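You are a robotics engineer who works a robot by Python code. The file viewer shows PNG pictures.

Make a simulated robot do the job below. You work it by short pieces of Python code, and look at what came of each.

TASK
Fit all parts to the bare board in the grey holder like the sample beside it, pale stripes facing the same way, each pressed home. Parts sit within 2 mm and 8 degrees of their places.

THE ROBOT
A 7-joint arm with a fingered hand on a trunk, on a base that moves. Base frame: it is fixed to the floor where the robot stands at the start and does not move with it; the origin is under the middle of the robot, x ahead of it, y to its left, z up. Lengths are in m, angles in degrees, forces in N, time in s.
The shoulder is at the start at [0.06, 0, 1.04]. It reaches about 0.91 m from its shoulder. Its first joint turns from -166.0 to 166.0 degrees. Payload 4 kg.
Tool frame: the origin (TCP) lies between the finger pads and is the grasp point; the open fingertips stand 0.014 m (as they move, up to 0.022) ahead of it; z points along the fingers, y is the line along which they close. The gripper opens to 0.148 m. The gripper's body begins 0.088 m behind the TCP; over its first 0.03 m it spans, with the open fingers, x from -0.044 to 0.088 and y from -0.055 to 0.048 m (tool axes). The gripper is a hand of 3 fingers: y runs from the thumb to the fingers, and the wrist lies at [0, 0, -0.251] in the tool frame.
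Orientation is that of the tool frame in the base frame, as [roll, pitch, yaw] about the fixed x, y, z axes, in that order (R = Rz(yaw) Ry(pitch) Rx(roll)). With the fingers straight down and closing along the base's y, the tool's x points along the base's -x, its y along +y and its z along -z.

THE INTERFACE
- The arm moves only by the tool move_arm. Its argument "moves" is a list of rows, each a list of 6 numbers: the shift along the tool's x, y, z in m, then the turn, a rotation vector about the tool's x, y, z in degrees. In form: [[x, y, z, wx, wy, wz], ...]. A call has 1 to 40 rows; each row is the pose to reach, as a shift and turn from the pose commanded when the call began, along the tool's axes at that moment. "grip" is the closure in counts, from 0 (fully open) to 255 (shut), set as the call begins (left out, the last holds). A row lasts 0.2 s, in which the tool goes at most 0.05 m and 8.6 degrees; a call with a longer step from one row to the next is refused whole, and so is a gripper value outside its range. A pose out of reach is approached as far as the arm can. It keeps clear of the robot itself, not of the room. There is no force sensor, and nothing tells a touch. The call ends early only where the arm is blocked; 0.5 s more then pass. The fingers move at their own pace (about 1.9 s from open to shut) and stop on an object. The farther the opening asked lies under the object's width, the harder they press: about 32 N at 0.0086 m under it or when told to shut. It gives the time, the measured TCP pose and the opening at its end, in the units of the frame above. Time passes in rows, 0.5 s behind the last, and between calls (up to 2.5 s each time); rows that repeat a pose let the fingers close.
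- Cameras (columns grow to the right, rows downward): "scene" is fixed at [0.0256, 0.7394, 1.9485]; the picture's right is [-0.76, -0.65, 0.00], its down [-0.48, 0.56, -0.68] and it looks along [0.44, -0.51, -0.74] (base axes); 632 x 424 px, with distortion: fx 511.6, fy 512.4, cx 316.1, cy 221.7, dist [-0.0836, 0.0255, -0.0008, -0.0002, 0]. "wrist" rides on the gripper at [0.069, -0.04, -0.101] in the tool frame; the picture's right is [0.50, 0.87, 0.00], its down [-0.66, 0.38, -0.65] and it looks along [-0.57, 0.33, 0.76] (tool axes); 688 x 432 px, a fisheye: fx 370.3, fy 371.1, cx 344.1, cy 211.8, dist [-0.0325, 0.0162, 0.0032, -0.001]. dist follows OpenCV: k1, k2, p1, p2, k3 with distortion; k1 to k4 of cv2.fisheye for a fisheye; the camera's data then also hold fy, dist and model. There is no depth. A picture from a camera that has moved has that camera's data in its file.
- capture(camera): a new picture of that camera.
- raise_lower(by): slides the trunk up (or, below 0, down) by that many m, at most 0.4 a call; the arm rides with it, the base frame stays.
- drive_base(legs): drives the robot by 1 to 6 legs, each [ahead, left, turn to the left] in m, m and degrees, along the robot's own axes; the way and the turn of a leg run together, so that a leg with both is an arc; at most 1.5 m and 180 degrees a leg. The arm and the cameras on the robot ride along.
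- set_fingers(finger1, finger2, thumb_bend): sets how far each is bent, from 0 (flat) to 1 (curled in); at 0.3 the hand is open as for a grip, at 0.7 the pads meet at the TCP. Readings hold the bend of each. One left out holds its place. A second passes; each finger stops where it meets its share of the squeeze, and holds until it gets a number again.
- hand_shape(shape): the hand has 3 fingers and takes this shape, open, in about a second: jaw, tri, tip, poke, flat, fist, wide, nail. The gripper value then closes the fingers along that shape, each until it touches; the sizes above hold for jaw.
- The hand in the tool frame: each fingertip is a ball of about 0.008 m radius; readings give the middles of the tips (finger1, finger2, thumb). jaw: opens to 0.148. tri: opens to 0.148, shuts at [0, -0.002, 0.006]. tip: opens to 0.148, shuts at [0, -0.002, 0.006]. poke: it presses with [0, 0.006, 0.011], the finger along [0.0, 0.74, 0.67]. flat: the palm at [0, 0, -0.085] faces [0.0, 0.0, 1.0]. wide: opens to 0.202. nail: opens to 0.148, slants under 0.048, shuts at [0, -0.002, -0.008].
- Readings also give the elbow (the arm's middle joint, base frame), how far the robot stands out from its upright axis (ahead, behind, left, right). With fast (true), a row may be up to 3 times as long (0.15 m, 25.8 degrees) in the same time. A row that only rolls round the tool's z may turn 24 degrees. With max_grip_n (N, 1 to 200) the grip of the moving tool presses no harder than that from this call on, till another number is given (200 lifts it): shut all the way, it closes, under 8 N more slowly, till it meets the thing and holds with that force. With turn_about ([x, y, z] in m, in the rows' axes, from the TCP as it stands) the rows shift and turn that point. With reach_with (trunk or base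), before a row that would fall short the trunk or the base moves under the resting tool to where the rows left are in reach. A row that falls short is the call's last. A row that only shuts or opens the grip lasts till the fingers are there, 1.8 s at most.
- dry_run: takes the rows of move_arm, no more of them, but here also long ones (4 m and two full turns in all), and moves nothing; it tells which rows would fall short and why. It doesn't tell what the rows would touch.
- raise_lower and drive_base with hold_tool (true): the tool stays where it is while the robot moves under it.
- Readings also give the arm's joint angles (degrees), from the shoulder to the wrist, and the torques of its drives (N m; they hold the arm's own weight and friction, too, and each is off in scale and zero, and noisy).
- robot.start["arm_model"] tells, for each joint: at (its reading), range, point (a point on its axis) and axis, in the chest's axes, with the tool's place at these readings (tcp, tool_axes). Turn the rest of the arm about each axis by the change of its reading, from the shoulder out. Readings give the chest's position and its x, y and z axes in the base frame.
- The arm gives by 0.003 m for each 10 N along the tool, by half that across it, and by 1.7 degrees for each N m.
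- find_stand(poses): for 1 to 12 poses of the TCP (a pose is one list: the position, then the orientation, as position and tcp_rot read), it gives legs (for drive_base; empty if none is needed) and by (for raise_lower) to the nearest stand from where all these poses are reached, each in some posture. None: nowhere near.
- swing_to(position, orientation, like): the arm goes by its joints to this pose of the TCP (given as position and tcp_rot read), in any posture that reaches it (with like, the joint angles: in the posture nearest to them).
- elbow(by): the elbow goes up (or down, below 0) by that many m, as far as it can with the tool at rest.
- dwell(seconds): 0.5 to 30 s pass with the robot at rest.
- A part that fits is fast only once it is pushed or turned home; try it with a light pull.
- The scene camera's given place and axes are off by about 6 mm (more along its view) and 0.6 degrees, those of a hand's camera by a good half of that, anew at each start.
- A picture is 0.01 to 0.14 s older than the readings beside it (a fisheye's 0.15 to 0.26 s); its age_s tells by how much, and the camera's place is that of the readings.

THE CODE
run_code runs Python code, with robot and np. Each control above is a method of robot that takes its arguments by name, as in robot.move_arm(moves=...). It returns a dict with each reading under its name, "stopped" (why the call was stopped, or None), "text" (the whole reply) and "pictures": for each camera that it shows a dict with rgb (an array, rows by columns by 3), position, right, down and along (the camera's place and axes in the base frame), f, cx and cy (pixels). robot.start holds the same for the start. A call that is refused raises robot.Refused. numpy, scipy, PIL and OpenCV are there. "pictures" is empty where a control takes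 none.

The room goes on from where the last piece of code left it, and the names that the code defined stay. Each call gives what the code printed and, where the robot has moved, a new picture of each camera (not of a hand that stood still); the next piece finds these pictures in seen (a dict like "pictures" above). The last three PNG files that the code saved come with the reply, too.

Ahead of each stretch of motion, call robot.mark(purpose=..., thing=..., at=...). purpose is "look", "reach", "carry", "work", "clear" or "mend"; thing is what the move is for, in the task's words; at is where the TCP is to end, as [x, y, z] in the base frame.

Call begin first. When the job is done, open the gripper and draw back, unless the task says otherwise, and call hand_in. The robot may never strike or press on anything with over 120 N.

Request:
begin()

```text
The code runs in /workdir/runs/start0.
clock: 0.0
position: [0.3836, -0.0022, 1.0999]
tcp_rot: [180.0, 0.1, -179.9]
finger_gap: 0.1478
shape: jaw
bend: [0.3, 0.3, 0.3]
fingertips: [[0.0713, 0.0412, 0.0053], [-0.0711, 0.0412, 0.0063], [-0.0004, -0.0825, 0.0061]]
joint angles: [-17.0, -6.6, -15.8, 107.7, -1.8, 78.7, -88.3]
joint torques: [-0.18, -5.98, 0.04, -6.61, -0.07, 0.01, 0.0]
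elbow: [0.0558, -0.012, 1.3796]
trunk travel left (down, up): [-0.475, 0.115]
robot x, y, heading: [-0.0031, 0.0022, 0.2]
stands out: [0.466, 0.285, 0.335, 0.261]
chest position: [-0.0003, -0.0003, 1.0398]
chest axes: [[1.0, 0.0, 0.0], [0.0, 1.0, -0.0001], [0.0, 0.0001, 1.0]]
at 0 s; pictures: scene, wrist
```

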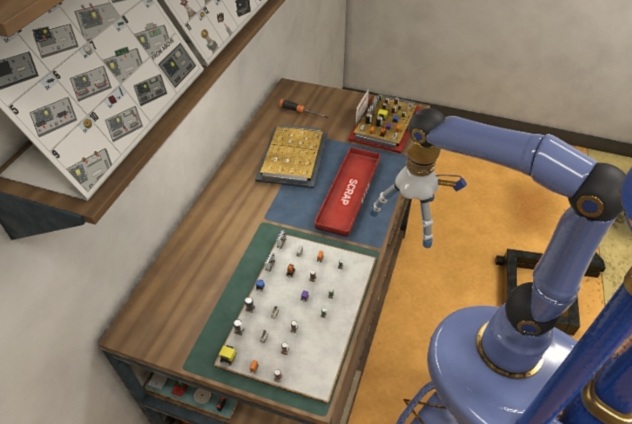

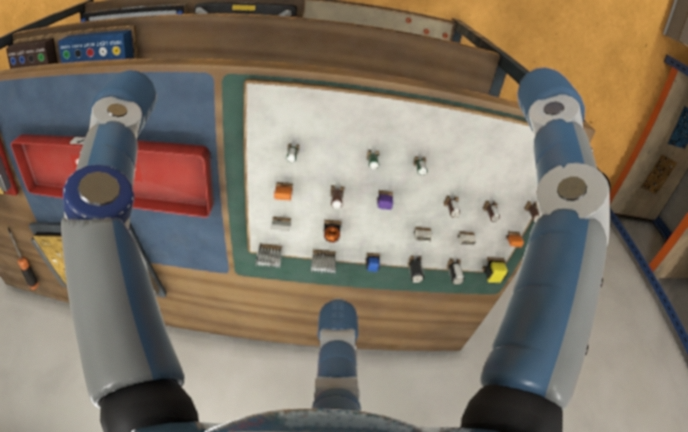

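```python
import cv2, json
from PIL import Image
print(robot.start.keys())
for k,v in robot.start.items():
    if k not in('pictures','text'): print(k,v)
for c,p in robot.start['pictures'].items():
    print(c,{k:v for k,v in p.items() if k!='rgb'})
def crop(img,box,s,name):
    x0,y0,x1,y1=box
    im=cv2.resize(img[y0:y1,x0:x1],None,fx=s,fy=s,interpolation=cv2.INTER_CUBIC)
    Image.fromarray(im).save(name)
S0=robot.start['pictures']['scene']; W0=robot.start['pictures']['wrist']
crop(S0['rgb'],(240,70,450,200),6,'a.png')
crop(S0['rgb'],(190,210,400,420),5,'b.png')
crop(W0['rgb'],(230,120,560,300),4,'c.png')
```

```text
dict_keys(['stopped', 'text', 'clock', 'position', 'tcp_rot', 'finger_gap', 'shape', 'bend', 'fingertips', 'joint angles', 'joint torques', 'elbow', 'trunk travel left (down, up)', 'robot x, y, heading', 'stands out', 'chest position', 'chest axes', 'pictures', 'arm_model'])
stopped None
clock 0.0
position [0.3836, -0.0022, 1.0999]
tcp_rot [180.0, 0.1, -179.9]
finger_gap 0.1478
shape jaw
bend [0.3, 0.3, 0.3]
fingertips [[0.0713, 0.0412, 0.0053], [-0.0711, 0.0412, 0.0063], [-0.0004, -0.0825, 0.0061]]
joint angles [-17.0, -6.6, -15.8, 107.7, -1.8, 78.7, -88.3]
joint torques [-0.18, -5.98, 0.04, -6.61, -0.07, 0.01, 0.0]
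elbow [0.0558, -0.012, 1.3796]
trunk travel left (down, up) [-0.475, 0.115]
robot x, y, heading [-0.0031, 0.0022, 0.2]
stands out [0.466, 0.285, 0.335, 0.261]
chest position [-0.0003, -0.0003, 1.0398]
chest axes [[1.0, 0.0, 0.0], [0.0, 1.0, -0.0001], [0.0, 0.0001, 1.0]]
arm_model {'at': [-17.01, -6.59, -15.81, 107.67, -1.83, 78.68, -88.34], 'range': [[-164.0, 164.0], [-84.0, 118.0], [-147.0, 147.0], [2.0, 147.0], [-164.0, 164.0], [-115.0, 115.0], [-172.0, 172.0]], 'point': [[0.06, -0.0001, -0.1617], [0.06, -0.0001, 0.0002], [0.0489, -0.0035, 0.1005], [0.0593, -0.0107, 0.3386], [0.1679, -0.0087, 0.3541], [0.3835, -0.0025, 0.3109], [0.3835, -0.0025, 0.2409]], 'axis': [[0.0, 0.0001, -1.0], [-0.2926, 0.9562, 0.0001], [-0.1098, -0.0337, 0.9934], [-0.0227, 0.9993, 0.0314], [0.9801, 0.0284, -0.1963], [-0.029, 0.9996, 0.0001], [0.0, 0.0001, -1.0]], 'slides': [False, False, False, False, False, False, False], 'tcp': [0.3835, -0.0024, 0.0602], 'tool_axes': [[-1.0, 0.0, 0.0], [0.0, 1.0, 0.0001], [0.0, 0.0001, -1.0]]}
scene {'position': array([0.0256, 0.7394, 1.9485]), 'right': array([-0.7601, -0.6498,  0.    ]), 'down': array([-0.4788,  0.5601, -0.6761]), 'along': array([ 0.4393, -0.5139, -0.7368]), 'f': 511.6, 'cx': 316.1, 'cy': 221.7, 'fy': 512.4, 'dist': array([-0.0836,  0.0255, -0.0008, -0.0002,  0.    ]), 'model': 'radial', 'age_s': 0.084}
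wrist {'position': array([ 0.3142, -0.0426,  1.2005]), 'right': array([-0.4994,  0.8663,  0.0013]), 'down': array([0.6565, 0.3775, 0.6531]), 'along': array([ 0.5653,  0.3271, -0.7573]), 'f': 370.3, 'cx': 344.1, 'cy': 211.8, 'fy': 371.1, 'dist': array([-0.0325,  0.0162,  0.0032, -0.001 ]), 'model': 'fisheye', 'age_s': 0.181}
at 0 s; pictures: a.png, b.png, c.png
```

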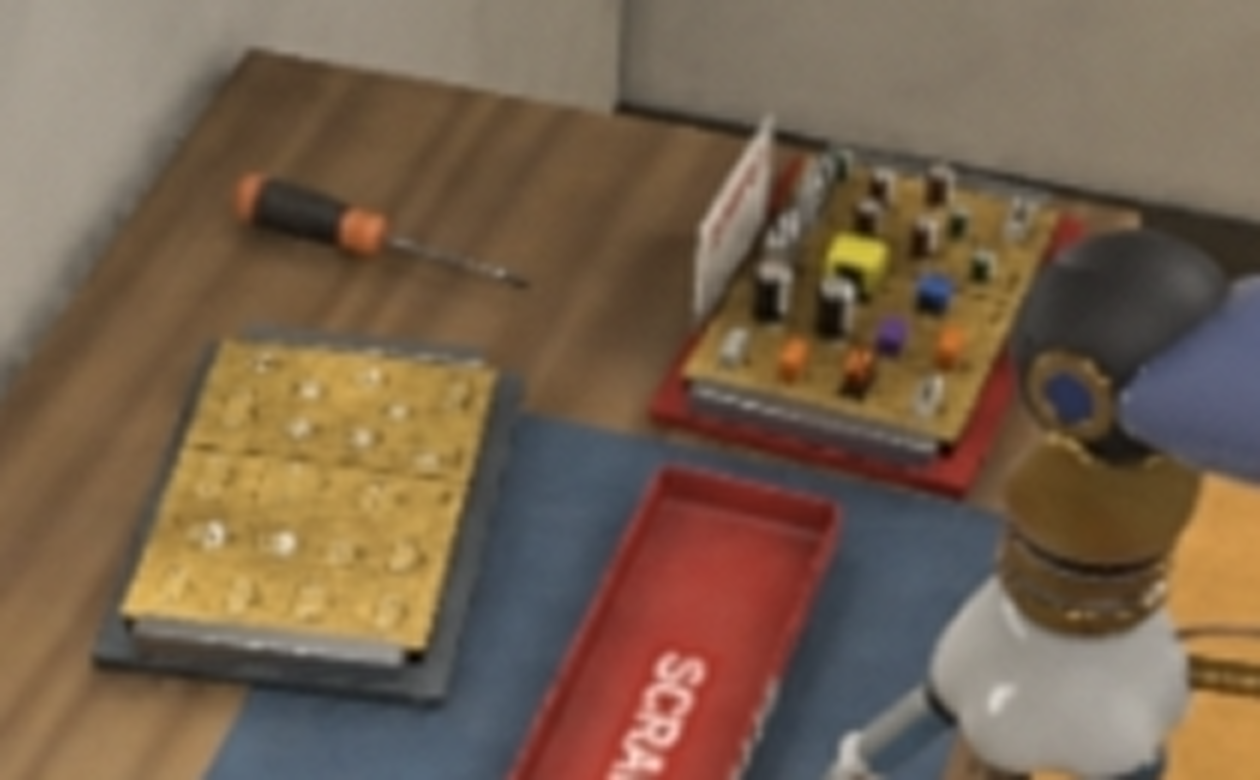

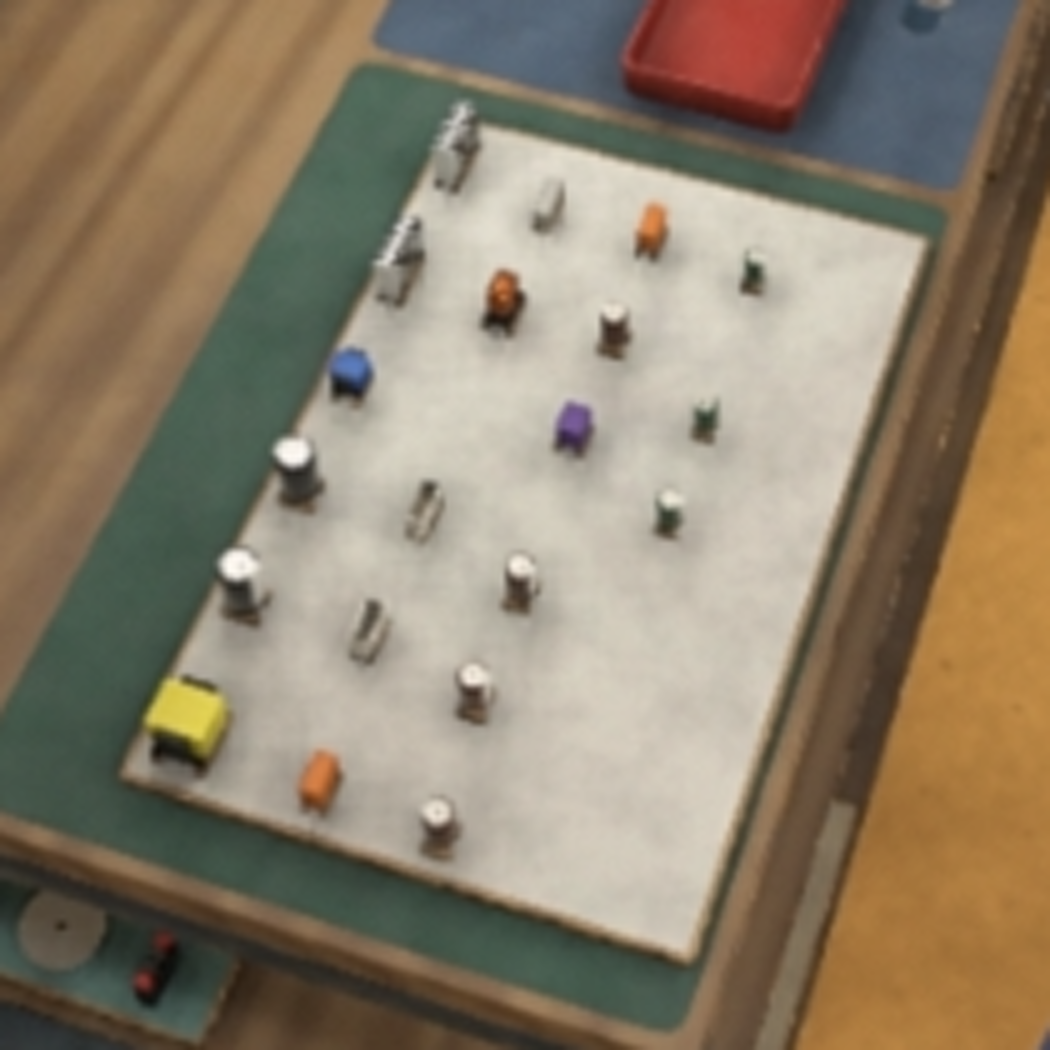

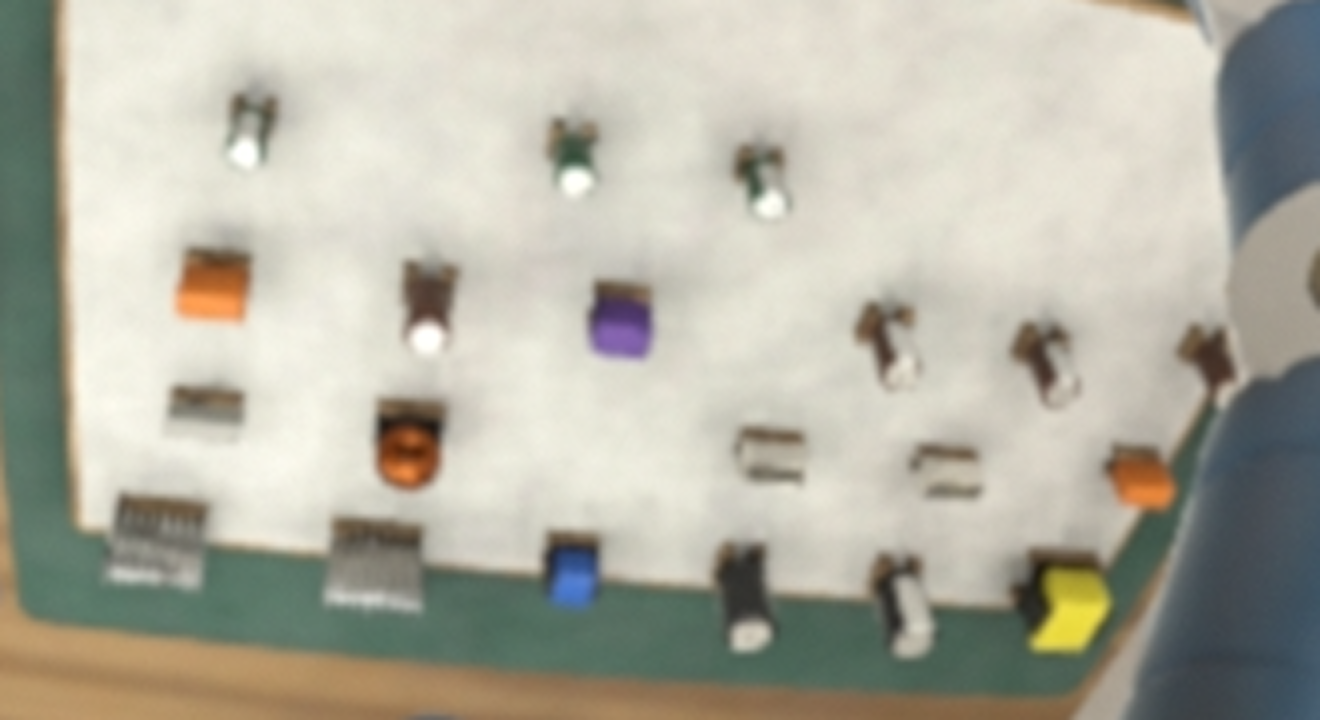

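```python
from scipy.spatial.transform import Rotation as Rot
from scipy.optimize import least_squares
def camR(p): return np.array([p['right'],p['down'],p['along']]).T  # cam->base
def proj(p,X):
    X=np.atleast_2d(np.asarray(X,float)); c=(X-p['position'])@camR(p)
    d=p['dist']
    if p['model']=='fisheye':
        r=np.hypot(c[:,0],c[:,1]); th=np.arctan2(r,c[:,2])
        td=th*(1+d[0]*th**2+d[1]*th**4+d[2]*th**6+d[3]*th**8)
        s=td/np.maximum(r,1e-12); x=c[:,0]*s; y=c[:,1]*s
    else:
        a=c[:,0]/c[:,2]; b=c[:,1]/c[:,2]; r2=a*a+b*b
        k=1+d[0]*r2+d[1]*r2**2+d[4]*r2**3
        x=a*k+2*d[2]*a*b+d[3]*(r2+2*a*a); y=b*k+d[2]*(r2+2*b*b)+2*d[3]*a*b
    return np.c_[p['f']*x+p['cx'],p['fy']*y+p['cy']]
def ray(p,uv):
    uv=np.atleast_2d(np.asarray(uv,float)); d=p['dist']
    x=(uv[:,0]-p['cx'])/p['f']; y=(uv[:,1]-p['cy'])/p['fy']
    if p['model']=='fisheye':
        td=np.hypot(x,y); th=td.copy()
        for _ in range(12):
            f=th*(1+d[0]*th**2+d[1]*th**4+d[2]*th**6+d[3]*th**8)-td
            df=1+3*d[0]*th**2+5*d[1]*th**4+7*d[2]*th**6+9*d[3]*th**8
            th-=f/df
        s=np.sin(th)/np.maximum(td,1e-12); c=np.c_[x*s,y*s,np.cos(th)]
    else:
        a,b=x.copy(),y.copy()
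        for _ in range(20):
            r2=a*a+b*b; k=1+d[0]*r2+d[1]*r2**2+d[4]*r2**3
            a,b=(x-2*d[2]*a*b-d[3]*(r2+2*a*a))/k,(y-d[2]*(r2+2*b*b)-2*d[3]*a*b)/k
        c=np.c_[a,b,np.ones_like(a)]; c/=np.linalg.norm(c,axis=1)[:,None]
    return c@camR(p).T
def onz(p,uv,z):
    r=ray(p,uv); t=(z-p['position'][2])/r[:,2]
    return p['position']+r*t[:,None]
def tri(obs):
    A=np.zeros((3,3)); b=np.zeros(3)
    for p,uv in obs:
        r=ray(p,uv)[0]; M=np.eye(3)-np.outer(r,r); A+=M; b+=M@p['position']
    X=np.linalg.solve(A,b)
    return X,[np.round(proj(p,X)[0]-uv,1) for p,uv in obs]
np.set_printoptions(precision=4,suppress=True,linewidth=150)
def bs(x,y): return np.array([190+(x+.5)/5-.5,210+(y+.5)/5-.5])
def cw(x,y): return np.array([230+(x+.5)/4-.5,120+(y+.5)/4-.5])
def as_(x,y): return np.array([240+(x+.5)/6-.5,70+(y+.5)/6-.5])
for n,a,b in [('blue',(350,365),(572,585)),('purple',(575,417),(622,335)),('ind',(505,285),(408,460)),('cap',(294,453),(750,635)),('cap2',(239,565),(910,637)),('brown',(614,315),(427,338)),('g',(670,502),(770,203)),('yel',(187,708),(1070,615)),('matc',(470,122),(80,528))]:
    print(n,*tri([(S0,bs(*a)),(W0,cw(*b))]))
print(tri([(S0,bs(930,238)),(W0,np.array([246,82]))]))
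```

```text
blue [0.6737 0.2187 0.8164] [array([-0.3, -0.6]), array([ 0.8, -0.9])]
purple [0.559  0.1643 0.8152] [array([-0.4, -0.6]), array([ 0.8, -1.1])]
ind [0.6423 0.1271 0.8217] [array([-0.1, -0.2]), array([ 0.3, -0.3])]
cap [0.647  0.2857 0.8344] [array([-0.5, -1. ]), array([ 1.1, -1.4])]
cap2 [0.6205 0.3507 0.8315] [array([-0.4, -0.7]), array([ 0.7, -1. ])]
brown [0.584  0.1041 0.8251] [array([-0.6, -1. ]), array([ 1.5, -2. ])]
g [0.4867 0.1734 0.8178] [array([-0.9, -1. ]), array([ 1.4, -2.3])]
yel [0.5858 0.4203 0.8209] [array([-0.3, -0.4]), array([ 0.4, -0.5])]
matc [0.7518 0.0398 0.8059] [array([-0.3, -1.2]), array([ 1.6, -1.6])]
(array([ 0.493 , -0.0667,  0.8032]), [array([-0.7, -0.9]), array([ 1.5, -2.3])])
at 0 s; pictures: none, as the robot has not moved
```

```python
for n,a in [('b1',(222,342)),('b2',(498,372)),('b3',(425,650)),('b4',(122,612)),('s1',(825,160)),('s2',(1062,210)),('s3',(950,440)),('s4',(685,378)),('sign',(770,118)),('sign2',(697,225))]:
    print(n,onz(S0,as_(*a),0.82))
parts0={'hs1':(456,150),'hs2':(400,262),'blue':(350,372),'K1':(296,470),'K2':(241,582),'yel':(187,715),'con1':(549,205),'ind':(504,295),'con2':(425,510),'con3':(370,628),'or2':(320,778),'or1':(652,226),'B1':(614,325),'pur':(575,424),'B2':(520,578),'B3':(474,690),'B4':(438,822),'G1':(753,268),'G2':(706,415),'G3':(669,512)}
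for n,a in parts0.items(): print(n,onz(S0,bs(*a),0.815))
for a in [(470,122),(930,238),(690,960),(122,772)]: print(onz(S0,bs(*a),0.803))
print('table', onz(S0,[[282,79],[99,344],[430,105],[345,424]],0.79))
crop(W0['rgb'],(0,100,230,330),5,'a.png')
crop(S0['rgb'],(0,0,260,220),5,'b.png')
crop(S0['rgb'],(340,80,430,160),12,'c.png')
```

```text
b1 [[ 1.1105 -0.3095  0.82  ]]
b2 [[ 0.9648 -0.395   0.82  ]]
b3 [[ 0.8378 -0.1823  0.82  ]]
b4 [[ 0.9845 -0.0975  0.82  ]]
s1 [[ 0.9477 -0.7044  0.82  ]]
s2 [[ 0.8005 -0.7584  0.82  ]]
s3 [[ 0.7235 -0.5179  0.82  ]]
s4 [[ 0.8765 -0.4631  0.82  ]]
sign [[ 1.0038 -0.7204  0.82  ]]
sign2 [[ 0.9664 -0.5923  0.82  ]]
hs1 [[0.7337 0.0694 0.815 ]]
hs2 [[0.701  0.1502 0.815 ]]
blue [[0.6691 0.2223 0.815 ]]
K1 [[0.6462 0.2859 0.815 ]]
K2 [[0.6191 0.3519 0.815 ]]
yel [[0.5847 0.4215 0.815 ]]
con1 [[0.6649 0.065  0.815 ]]
ind [[0.641  0.1293 0.815 ]]
con2 [[0.5777 0.2594 0.815 ]]
con3 [[0.5507 0.3279 0.815 ]]
or2 [[0.5115 0.4026 0.815 ]]
or1 [[0.6102 0.0384 0.815 ]]
B1 [[0.5811 0.1053 0.815 ]]
pur [[0.5541 0.1683 0.815 ]]
B2 [[0.513  0.2574 0.815 ]]
B3 [[0.4875 0.3193 0.815 ]]
B4 [[0.4527 0.382  0.815 ]]
G1 [[0.5477 0.0247 0.815 ]]
G2 [[0.5047 0.1185 0.815 ]]
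G3 [[0.4807 0.1779 0.815 ]]
[[0.7498 0.041  0.803 ]]
[[ 0.4897 -0.0655  0.803 ]]
[[0.3212 0.3526 0.803 ]]
[[0.592  0.4603 0.803 ]]
table [[ 1.3472 -0.5882  0.79  ]
 [ 0.8629  0.6156  0.79  ]
 [ 0.7797 -0.8308  0.79  ]
 [ 0.2602  0.3635  0.79  ]]
at 0 s; pictures: a.png, b.png, c.png
```

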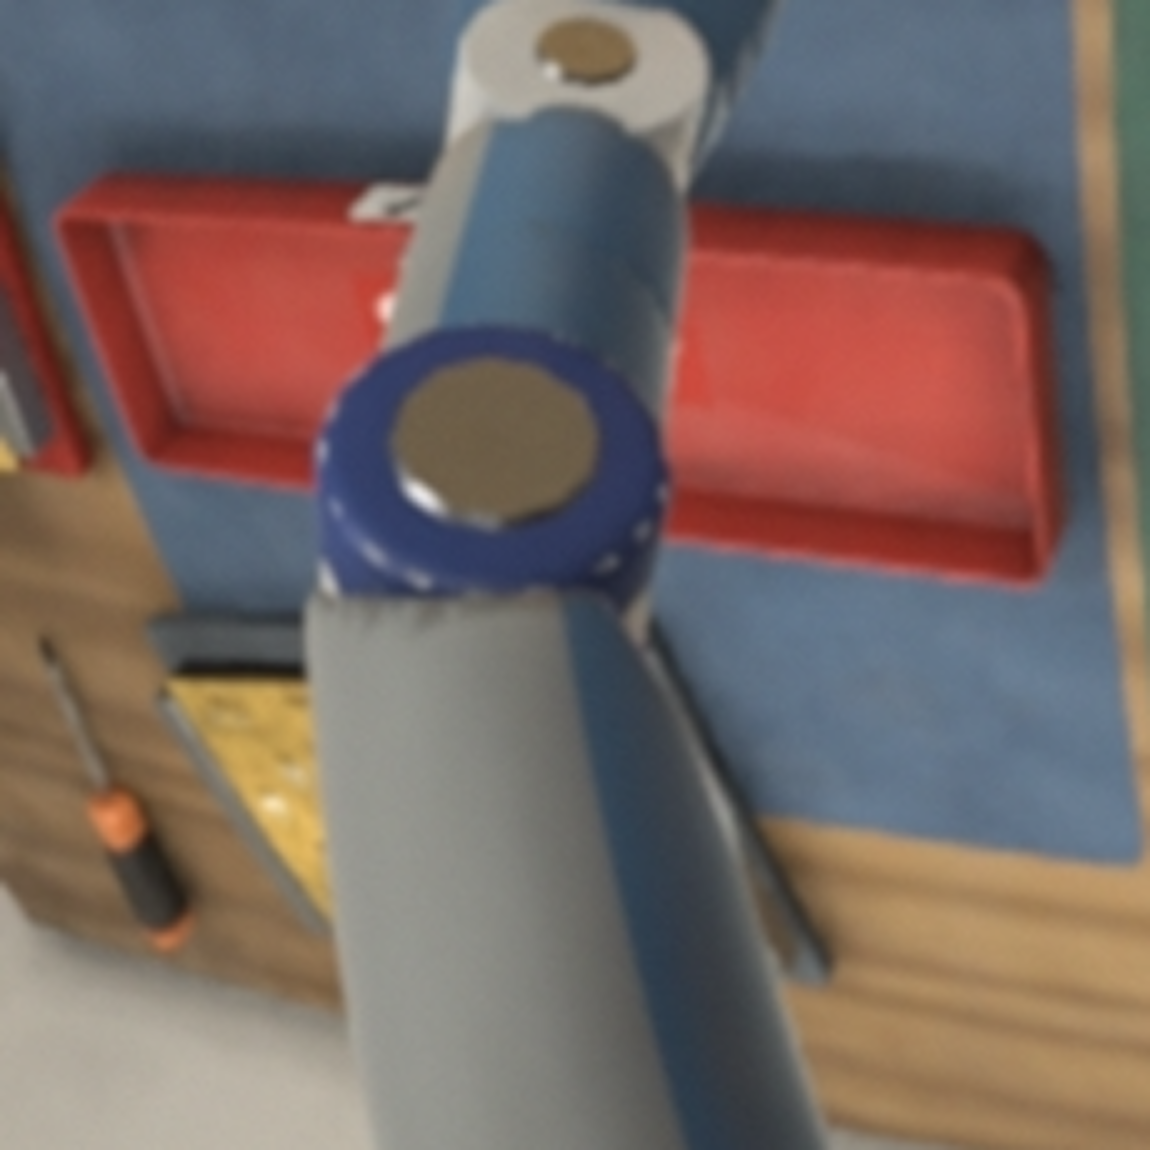

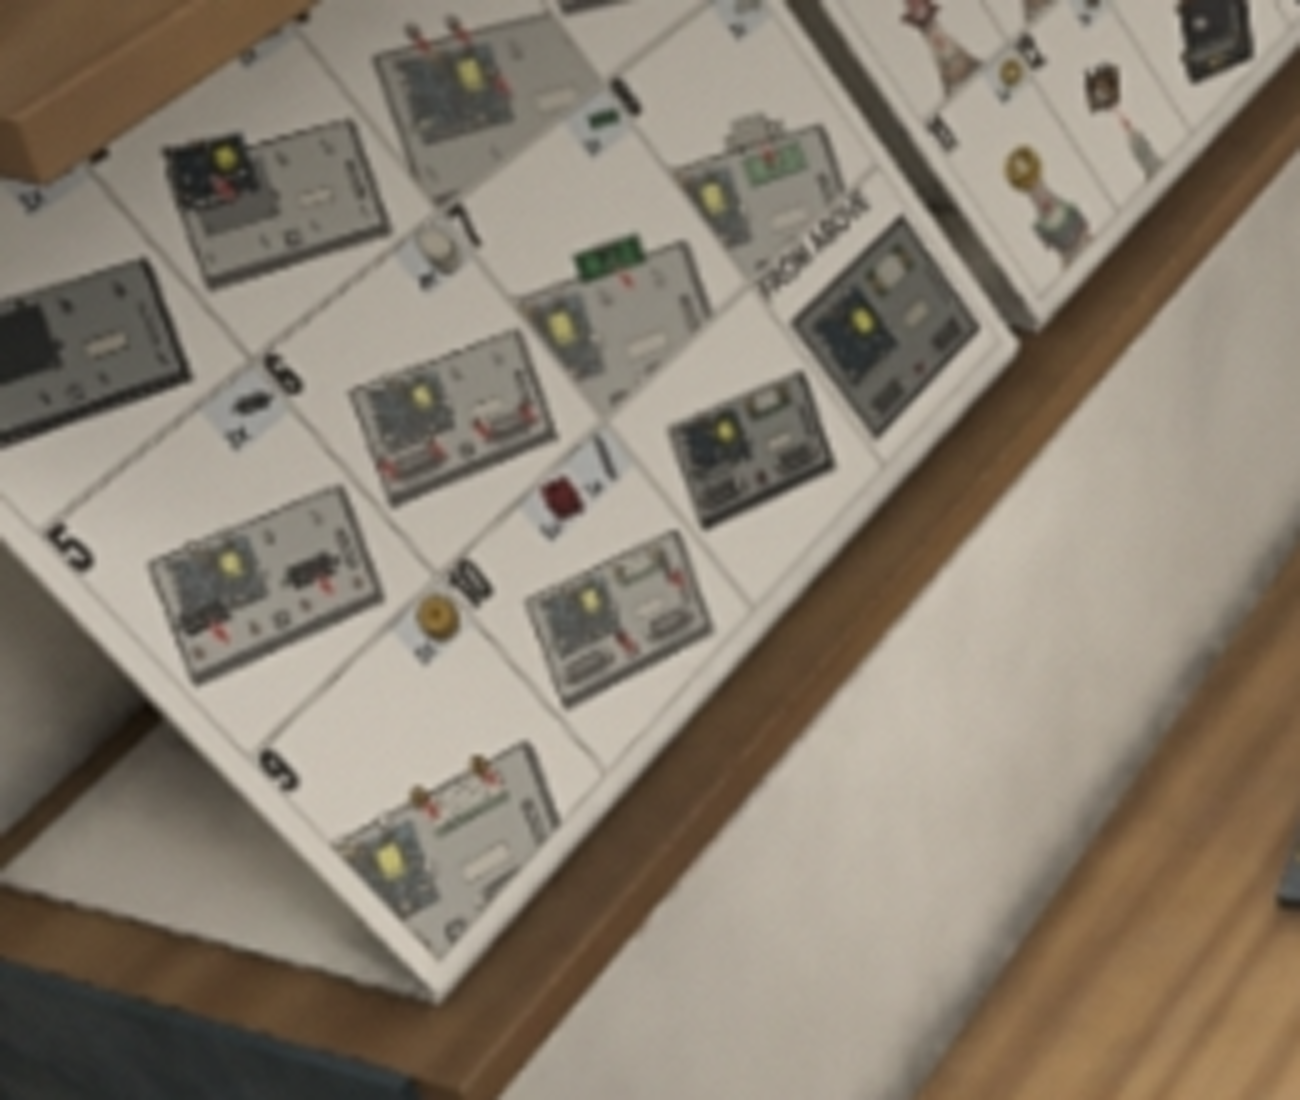

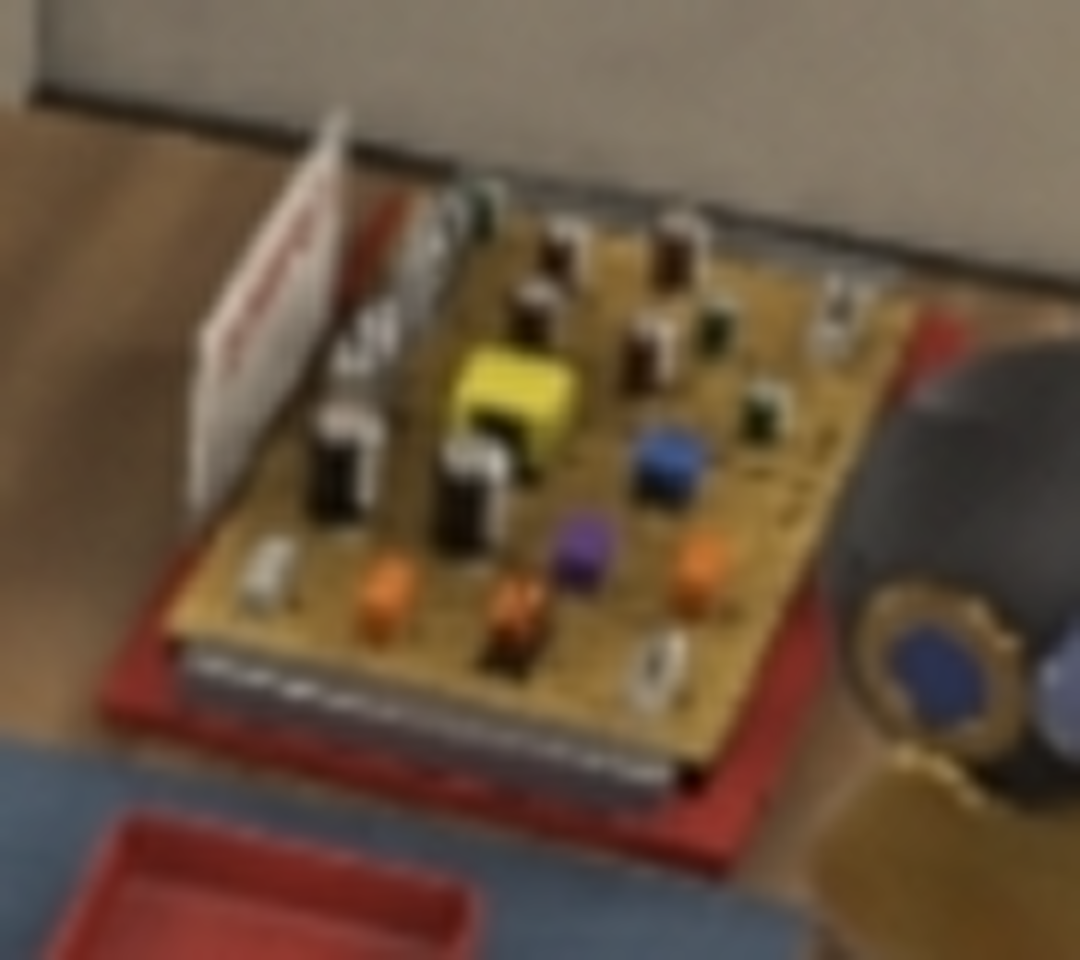

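```python
def wa(x,y): return np.array([(x+.5)/5-.5,100+(y+.5)/5-.5])
print('b2',tri([(S0,as_(498,372)),(W0,wa(168,680))]))
print('holder near-right',tri([(S0,as_(522,378)),(W0,wa(152,625))]))
print('holder far-left',tri([(S0,as_(97,660)),(W0,wa(820,978))]))
print('screwdriver tip',tri([(S0,as_(528,285)),(W0,wa(45,638))]))
print('blue mat',tri([(S0,bs(375,45)),(W0,wa(1140,862))]))
crop(S0['rgb'],(330,220,632,424),4,'a.png')
crop(W0['rgb'],(0,0,688,140),2,'b.png')
print(onz(W0,[[170,64],[230,66],[300,68],[400,78],[480,96]],0.79))
for P in ([1.08,-0.30,0.85],[0.98,-0.12,0.85],[0.86,-0.19,0.85]):
    print(robot.find_stand(poses=[P+[180,0,-157]]))
```

```text
b2 (array([ 0.957 , -0.3842,  0.8259]), [array([-0.2,  0.9]), array([-1.4,  0.7])])
holder near-right (array([ 0.9576, -0.4072,  0.8066]), [array([-0.3,  1.2]), array([-1.7,  0.9])])
holder far-left (array([ 0.9834, -0.0753,  0.8029]), [array([ 0.1, -0.5]), array([ 0.7, -0.4])])
screwdriver tip (array([ 1.0185, -0.4855,  0.8023]), [array([-0.5,  1.2]), array([-1.8,  0.7])])
blue mat (array([0.8461, 0.0247, 0.7909]), [array([-0. , -0.3]), array([ 0.4, -0.3])])
[[ 0.5209 -0.1673  0.79  ]
 [ 0.492  -0.094   0.79  ]
 [ 0.4572 -0.018   0.79  ]
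 [ 0.4099  0.0885  0.79  ]
 [ 0.3732  0.1862  0.79  ]]
{'stopped': None, 'text': 'legs: None\nby: None', 'legs': None, 'by': None, 'pictures': {}}
{'stopped': None, 'text': 'legs: None\nby: None', 'legs': None, 'by': None, 'pictures': {}}
{'stopped': None, 'text': 'legs: [[0.3, -0.3, 0.0]]\nby: 0.0', 'legs': [[0.3, -0.3, 0.0]], 'by': 0.0, 'pictures': {}}
at 0 s; pictures: scene, wrist, a.png, b.png
```

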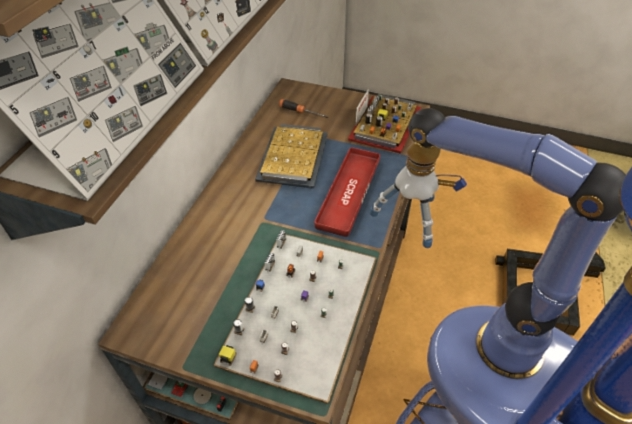

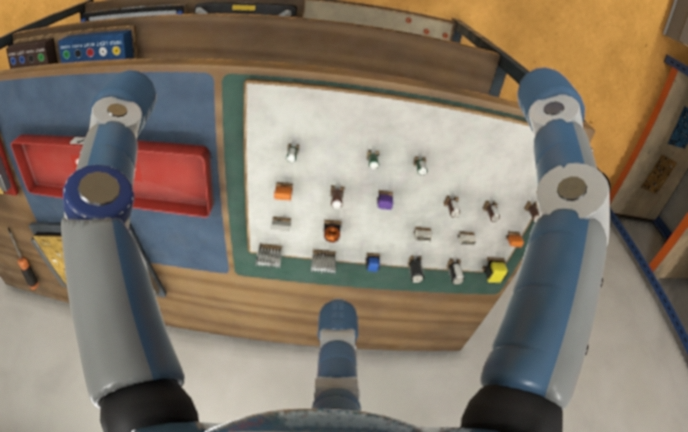

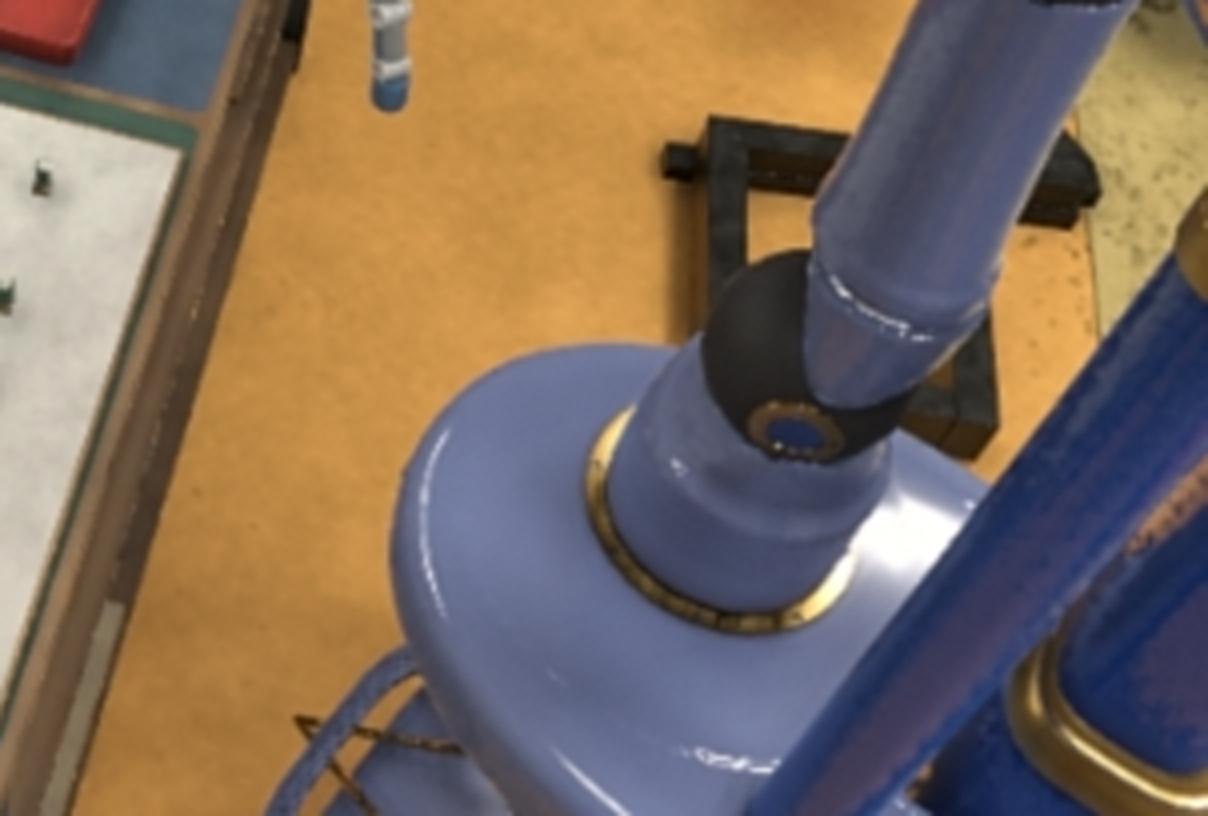

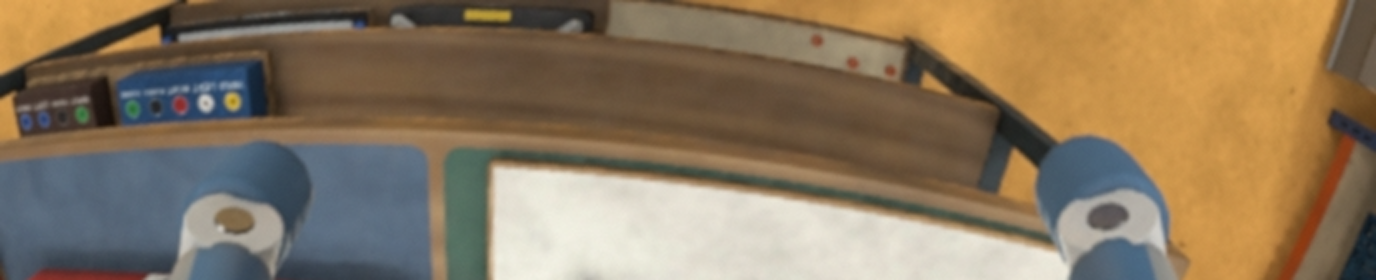

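```python
def sa(x,y): return np.array([330+(x+.5)/4-.5,220+(y+.5)/4-.5])
TH=np.radians(22.7)
U=np.array([np.cos(TH),np.sin(TH),0]);V=np.array([-np.sin(TH),np.cos(TH),0])
def uv(X): X=np.atleast_2d(X); return np.c_[X@U,X@V,X[:,2]]
for z in (0.0,0.1,0.2):
    P=onz(S0,[sa(662,160),sa(712,118),sa(1090,160),sa(998,428),sa(700,340)],z); print(z); print(np.c_[P,uv(P)])
print('edge',uv(onz(W0,[[170,64],[230,66],[300,68],[400,78],[480,96]],0.795)))
print('edge scene',uv(onz(S0,[sa(255,0),sa(130,400),sa(20,800)],0.795)))
print('shelf edge scene',[uv(onz(S0,[sa(300,60),sa(200,370),sa(75,810)],z)) for z in (0.15,0.5)])
print('board',uv(onz(S0,[as_(222,342),as_(498,372),as_(425,650),as_(122,612)],0.826)))
print('sample',uv(onz(S0,[as_(825,160),as_(1062,210),as_(950,440),as_(685,378)],0.826)))
print('parts',uv(np.vstack([onz(S0,bs(*a),0.815) for a in parts0.values()])))
print('disc',onz(S0,[sa(392,540),sa(480,380),sa(600,345),sa(430,690)],0.82))
print('rail',[onz(S0,[sa(410,655),sa(330,730),sa(270,812)],z) for z in (0.2,0.4,0.6)])
crop(S0['rgb'],(440,60,632,260),5,'a.png')
```

```text
0.0
[[ 0.3585 -0.9972  0.     -0.0541 -1.0583  0.    ]
 [ 0.3412 -1.0988  0.     -0.1092 -1.1454  0.    ]
 [-0.0568 -1.3468  0.     -0.5721 -1.2206  0.    ]
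 [-0.1122 -0.8983  0.     -0.4502 -0.7855  0.    ]
 [ 0.2018 -0.7883  0.     -0.118  -0.8051  0.    ]]
0.1
[[ 0.3414 -0.908   0.1    -0.0355 -0.9695  0.1   ]
 [ 0.325  -1.0045  0.1    -0.0878 -1.0521  0.1   ]
 [-0.0525 -1.2397  0.1    -0.5269 -1.1234  0.1   ]
 [-0.1051 -0.8143  0.1    -0.4112 -0.7106  0.1   ]
 [ 0.1928 -0.7099  0.1    -0.0961 -0.7293  0.1   ]]
0.2
[[ 0.3243 -0.8189  0.2    -0.0168 -0.8806  0.2   ]
 [ 0.3088 -0.9101  0.2    -0.0663 -0.9588  0.2   ]
 [-0.0483 -1.1327  0.2    -0.4817 -1.0263  0.2   ]
 [-0.098  -0.7302  0.2    -0.3723 -0.6358  0.2   ]
 [ 0.1837 -0.6315  0.2    -0.0742 -0.6535  0.2   ]]
edge [[ 0.4143 -0.353   0.795 ]
 [ 0.4159 -0.2752  0.795 ]
 [ 0.4132 -0.1927  0.795 ]
 [ 0.4106 -0.0776  0.795 ]
 [ 0.4144  0.0255  0.795 ]]
edge scene [[ 0.4092 -0.4164  0.795 ]
 [ 0.4123 -0.0421  0.795 ]
 [ 0.4054  0.2343  0.795 ]]
shelf edge scene [array([[ 0.395 , -0.9475,  0.15  ],
       [ 0.4103, -0.4981,  0.15  ],
       [ 0.4102, -0.0167,  0.15  ]]), array([[ 0.3783, -0.6323,  0.5   ],
       [ 0.3906, -0.2704,  0.5   ],
       [ 0.3905,  0.1174,  0.5   ]])]
board [[ 0.9019 -0.7067  0.826 ]
 [ 0.7353 -0.7293  0.826 ]
 [ 0.7004 -0.4853  0.826 ]
 [ 0.8676 -0.4638  0.826 ]]
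sample [[ 0.6009 -1.0066  0.826 ]
 [ 0.4451 -0.9996  0.826 ]
 [ 0.4668 -0.7494  0.826 ]
 [ 0.6282 -0.7579  0.826 ]]
parts [[ 0.7036 -0.2191  0.815 ]
 [ 0.7047 -0.1319  0.815 ]
 [ 0.7031 -0.0531  0.815 ]
 [ 0.7065  0.0143  0.815 ]
 [ 0.7069  0.0857  0.815 ]
 [ 0.7021  0.1632  0.815 ]
 [ 0.6385 -0.1966  0.815 ]
 [ 0.6412 -0.128   0.815 ]
 [ 0.6331  0.0164  0.815 ]
 [ 0.6346  0.09    0.815 ]
 [ 0.6272  0.174   0.815 ]
 [ 0.5778 -0.2     0.815 ]
 [ 0.5767 -0.1271  0.815 ]
 [ 0.5761 -0.0585  0.815 ]
 [ 0.5726  0.0395  0.815 ]
 [ 0.5729  0.1065  0.815 ]
 [ 0.5651  0.1777  0.815 ]
 [ 0.5148 -0.1886  0.815 ]
 [ 0.5113 -0.0854  0.815 ]
 [ 0.5121 -0.0214  0.815 ]]
disc [[ 0.2064  0.1095  0.82  ]
 [ 0.2243 -0.0245  0.82  ]
 [ 0.1772 -0.0989  0.82  ]
 [ 0.137   0.1771  0.82  ]]
rail [array([[ 0.2302, -0.1488,  0.2   ],
       [ 0.2466, -0.0427,  0.2   ],
       [ 0.2451,  0.0524,  0.2   ]]), array([[ 0.2068, -0.0472,  0.4   ],
       [ 0.2213,  0.0468,  0.4   ],
       [ 0.22  ,  0.131 ,  0.4   ]]), array([[0.1834, 0.0544, 0.6   ],
       [0.196 , 0.1362, 0.6   ],
       [0.1949, 0.2096, 0.6   ]])]
at 0 s; pictures: a.png
```

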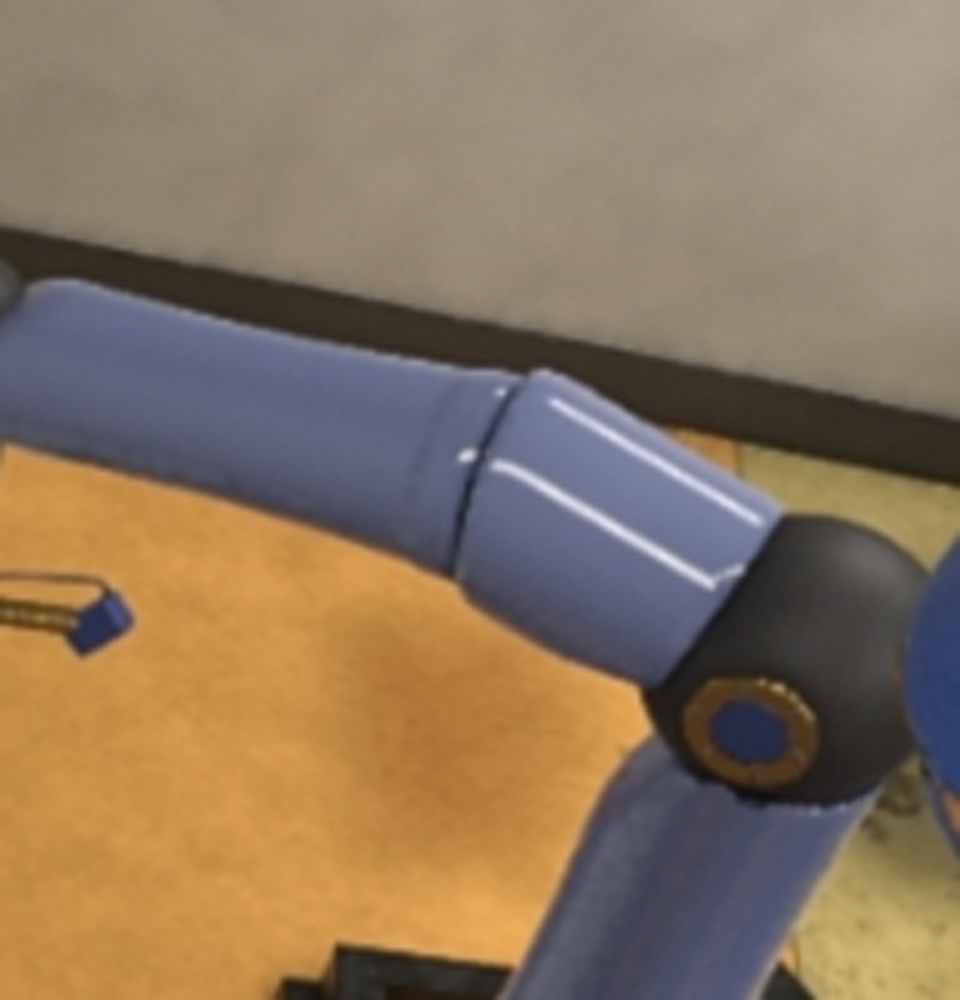

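```python
import pickle
from scipy.spatial.transform import Slerp
AM=robot.start['arm_model']
def fk(q,upto=7):
    # chest frame
    T=np.eye(4); pts=[]
    for i in range(7):
        a=np.array(AM['axis'][i]);a=a/np.linalg.norm(a);p=np.array(AM['point'][i])
        pts.append(T[:3,:3]@p+T[:3,3])
        R=Rot.from_rotvec(a*np.radians(q[i]-AM['at'][i])).as_matrix()
        M=np.eye(4);M[:3,:3]=R;M[:3,3]=p-R@p;T=T@M
    return T[:3,:3]@np.array(AM['tcp'])+T[:3,3],T[:3,:3]@np.array(AM['tool_axes']).T,np.array(pts)
for q4 in (2,5,10,15,20,25,30,40,60,90):
    q=list(AM['at']);q[3]=q4;_,_,pts=fk(q);print(q4,np.linalg.norm(pts[5]-pts[1]).round(4))
def Rof(r): return Rot.from_euler('xyz',r['tcp_rot'],degrees=True).as_matrix()
def Rtool(psi,lean=0,laz=0):
    # psi: heading of the tool's -x; lean: fingers point outward along azimuth laz
    R=Rot.from_euler('xyz',[180,0,180+psi],degrees=True)
    a=np.radians(laz); ax=np.array([np.sin(a),-np.cos(a),0])
    return (Rot.from_rotvec(ax*np.radians(lean))*R).as_matrix()
print(Rtool(0),Rtool(0,15,0))
def T2B(u,v,z=0): return u*U+v*V+np.array([0,0,z])
last=dict(robot.start); LOG=[]; PICS={}
PICS['s0']=S0;PICS['w0']=W0
CMD=[np.array(last['position']),Rof(last)]
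def note(r,show=True):
    global last
    last=r; LOG.append({k:v for k,v in r.items() if k!='pictures'})
    if show: print('t',r['clock'],'pos',r['position'],'rot',r['tcp_rot'],'gap',r['finger_gap'],'stopped',r['stopped'],'\n  q',r['joint angles'],'base',r['robot x, y, heading'],'chest',r['chest position'])
    return r
print(onz(S0,sa(975,458),0.0),uv(onz(S0,sa(975,458),0.05)),uv(onz(S0,sa(998,428),0.12)))
```

```text
2 0.6612
5 0.6626
10 0.6639
15 0.6639
20 0.6627
25 0.6602
30 0.6564
40 0.6452
60 0.6081
90 0.5184
[[-1.  0.  0.]
 [ 0.  1.  0.]
 [ 0.  0. -1.]] [[-0.9659  0.      0.2588]
 [ 0.      1.      0.    ]
 [-0.2588  0.     -0.9659]]
[[-0.1068 -0.8447  0.    ]] [[-0.4057 -0.7019  0.05  ]] [[-0.4034 -0.6957  0.12  ]]
at 0 s; pictures: none, as the robot has not moved
```

```python
def base_now():
    c=np.array(last['chest position']); ax=np.array(last['chest axes'])
    return c[0],c[1],np.degrees(np.arctan2(ax[0][1],ax[0][0]))
def leg_to(u,v,h=22.7):
    x,y,h0=base_now(); P=T2B(u,v); d=P[:2]-[x,y]
    t=np.radians(h-h0); a=np.radians(h0)+t/2
    k=1 if abs(t)<1e-6 else (t/2)/np.sin(t/2)
    return [float(k*(d[0]*np.cos(a)+d[1]*np.sin(a))),float(k*(-d[0]*np.sin(a)+d[1]*np.cos(a))),float(h-h0)]
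L=leg_to(0.10,-0.41);print(L)
robot.mark(purpose='look',thing='the sample board',at=[float(x) for x in T2B(0.48,-0.41,1.10)])
r=note(robot.drive_base(legs=[L]));print(r['text'])
CMD=[np.array(r['position']),Rof(r)]
print(uv(np.array(r['chest position'])))
```

```text
[0.18026290331240719, -0.3845767774588058, 22.7]
t 2.8 pos [0.6074, -0.1946, 1.0994] rot [180.0, 0.0, -157.1] gap 0.1478 stopped None 
  q [-17.0, -6.6, -15.8, 107.7, -1.8, 78.7, -88.3] base [0.2498, -0.3373, 22.9] chest [0.2528, -0.3395, 1.0397]
clock: 2.8
position: [0.6074, -0.1946, 1.0994]
tcp_rot: [180.0, 0.0, -157.1]
finger_gap: 0.1478
shape: jaw
bend: [0.3, 0.3, 0.3]
fingertips: [[0.0713, 0.0412, 0.0053], [-0.0711, 0.0412, 0.0063], [-0.0004, -0.0825, 0.0061]]
joint angles: [-17.0, -6.6, -15.8, 107.7, -1.8, 78.7, -88.3]
joint torques: [-0.08, -6.03, 0.12, -6.79, -0.05, 0.03, -0.02]
elbow: [0.312, -0.3249, 1.3782]
trunk travel left (down, up): [-0.475, 0.115]
robot x, y, heading: [0.2498, -0.3373, 22.9]
stands out: [0.466, 0.322, 0.335, 0.316]
chest position: [0.2528, -0.3395, 1.0397]
chest axes: [[0.9208, 0.39, -0.0001], [-0.39, 0.9208, 0.0001], [0.0001, -0.0001, 1.0]]
[[ 0.1022 -0.4108  1.0397]]
at 3 s; pictures: scene, wrist
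```

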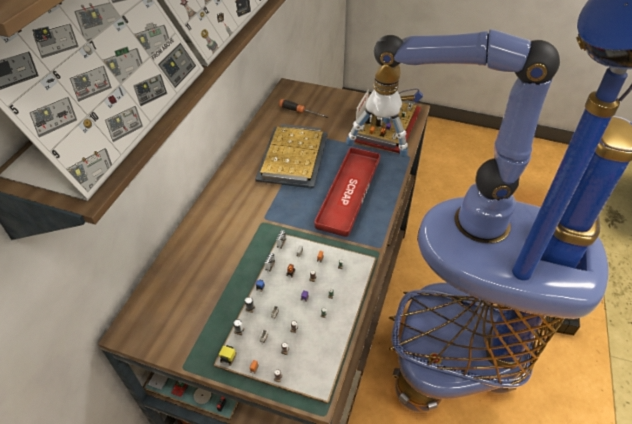

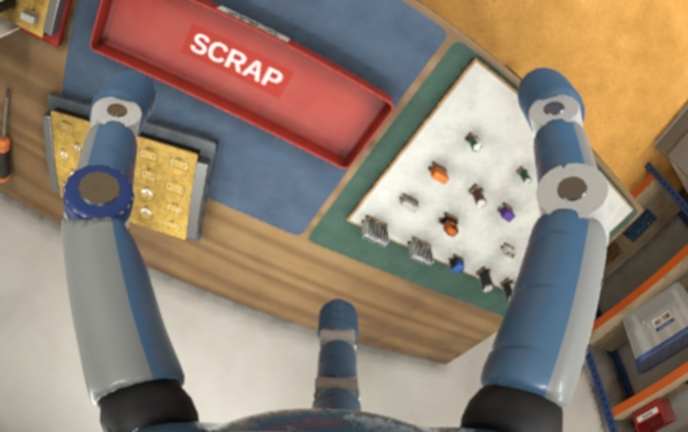

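```python
S1=seen['scene'];W1=seen['wrist'];PICS['s1']=S1;PICS['w1']=W1
img=S1['rgb']
x0,y0,x1,y1=340,240,632,424;s=4.5
im=cv2.resize(img[y0:y1,x0:x1],None,fx=s,fy=s,interpolation=cv2.INTER_CUBIC)
im0=im.copy()
def draw(im,p,X,x0,y0,s,col=(255,0,0),closed=False,th=1):
    q=(proj(p,X)-[x0,y0]+.5)*s-.5
    cv2.polylines(im,[np.round(q*16).astype(np.int32)],closed,col,th,cv2.LINE_AA,4)
c=np.array(last['chest position']);c[2]=0
for z,col in ((0.0,(255,0,0)),(0.1,(0,255,0)),(0.3,(0,255,255))):
    sq=[c+a*U+b*V+[0,0,z] for a,b in((.26,.26),(.26,-.26),(-.26,-.26),(-.26,.26))]
    draw(im,S1,sq,x0,y0,s,col,True)
    draw(im,S1,[T2B(0.412,v,z) for v in np.linspace(-1,0.2,20)],x0,y0,s,col)
Image.fromarray(im).save('a.png');Image.fromarray(im0).save('b.png')
```

```text
at 3 s; pictures: a.png, b.png
```

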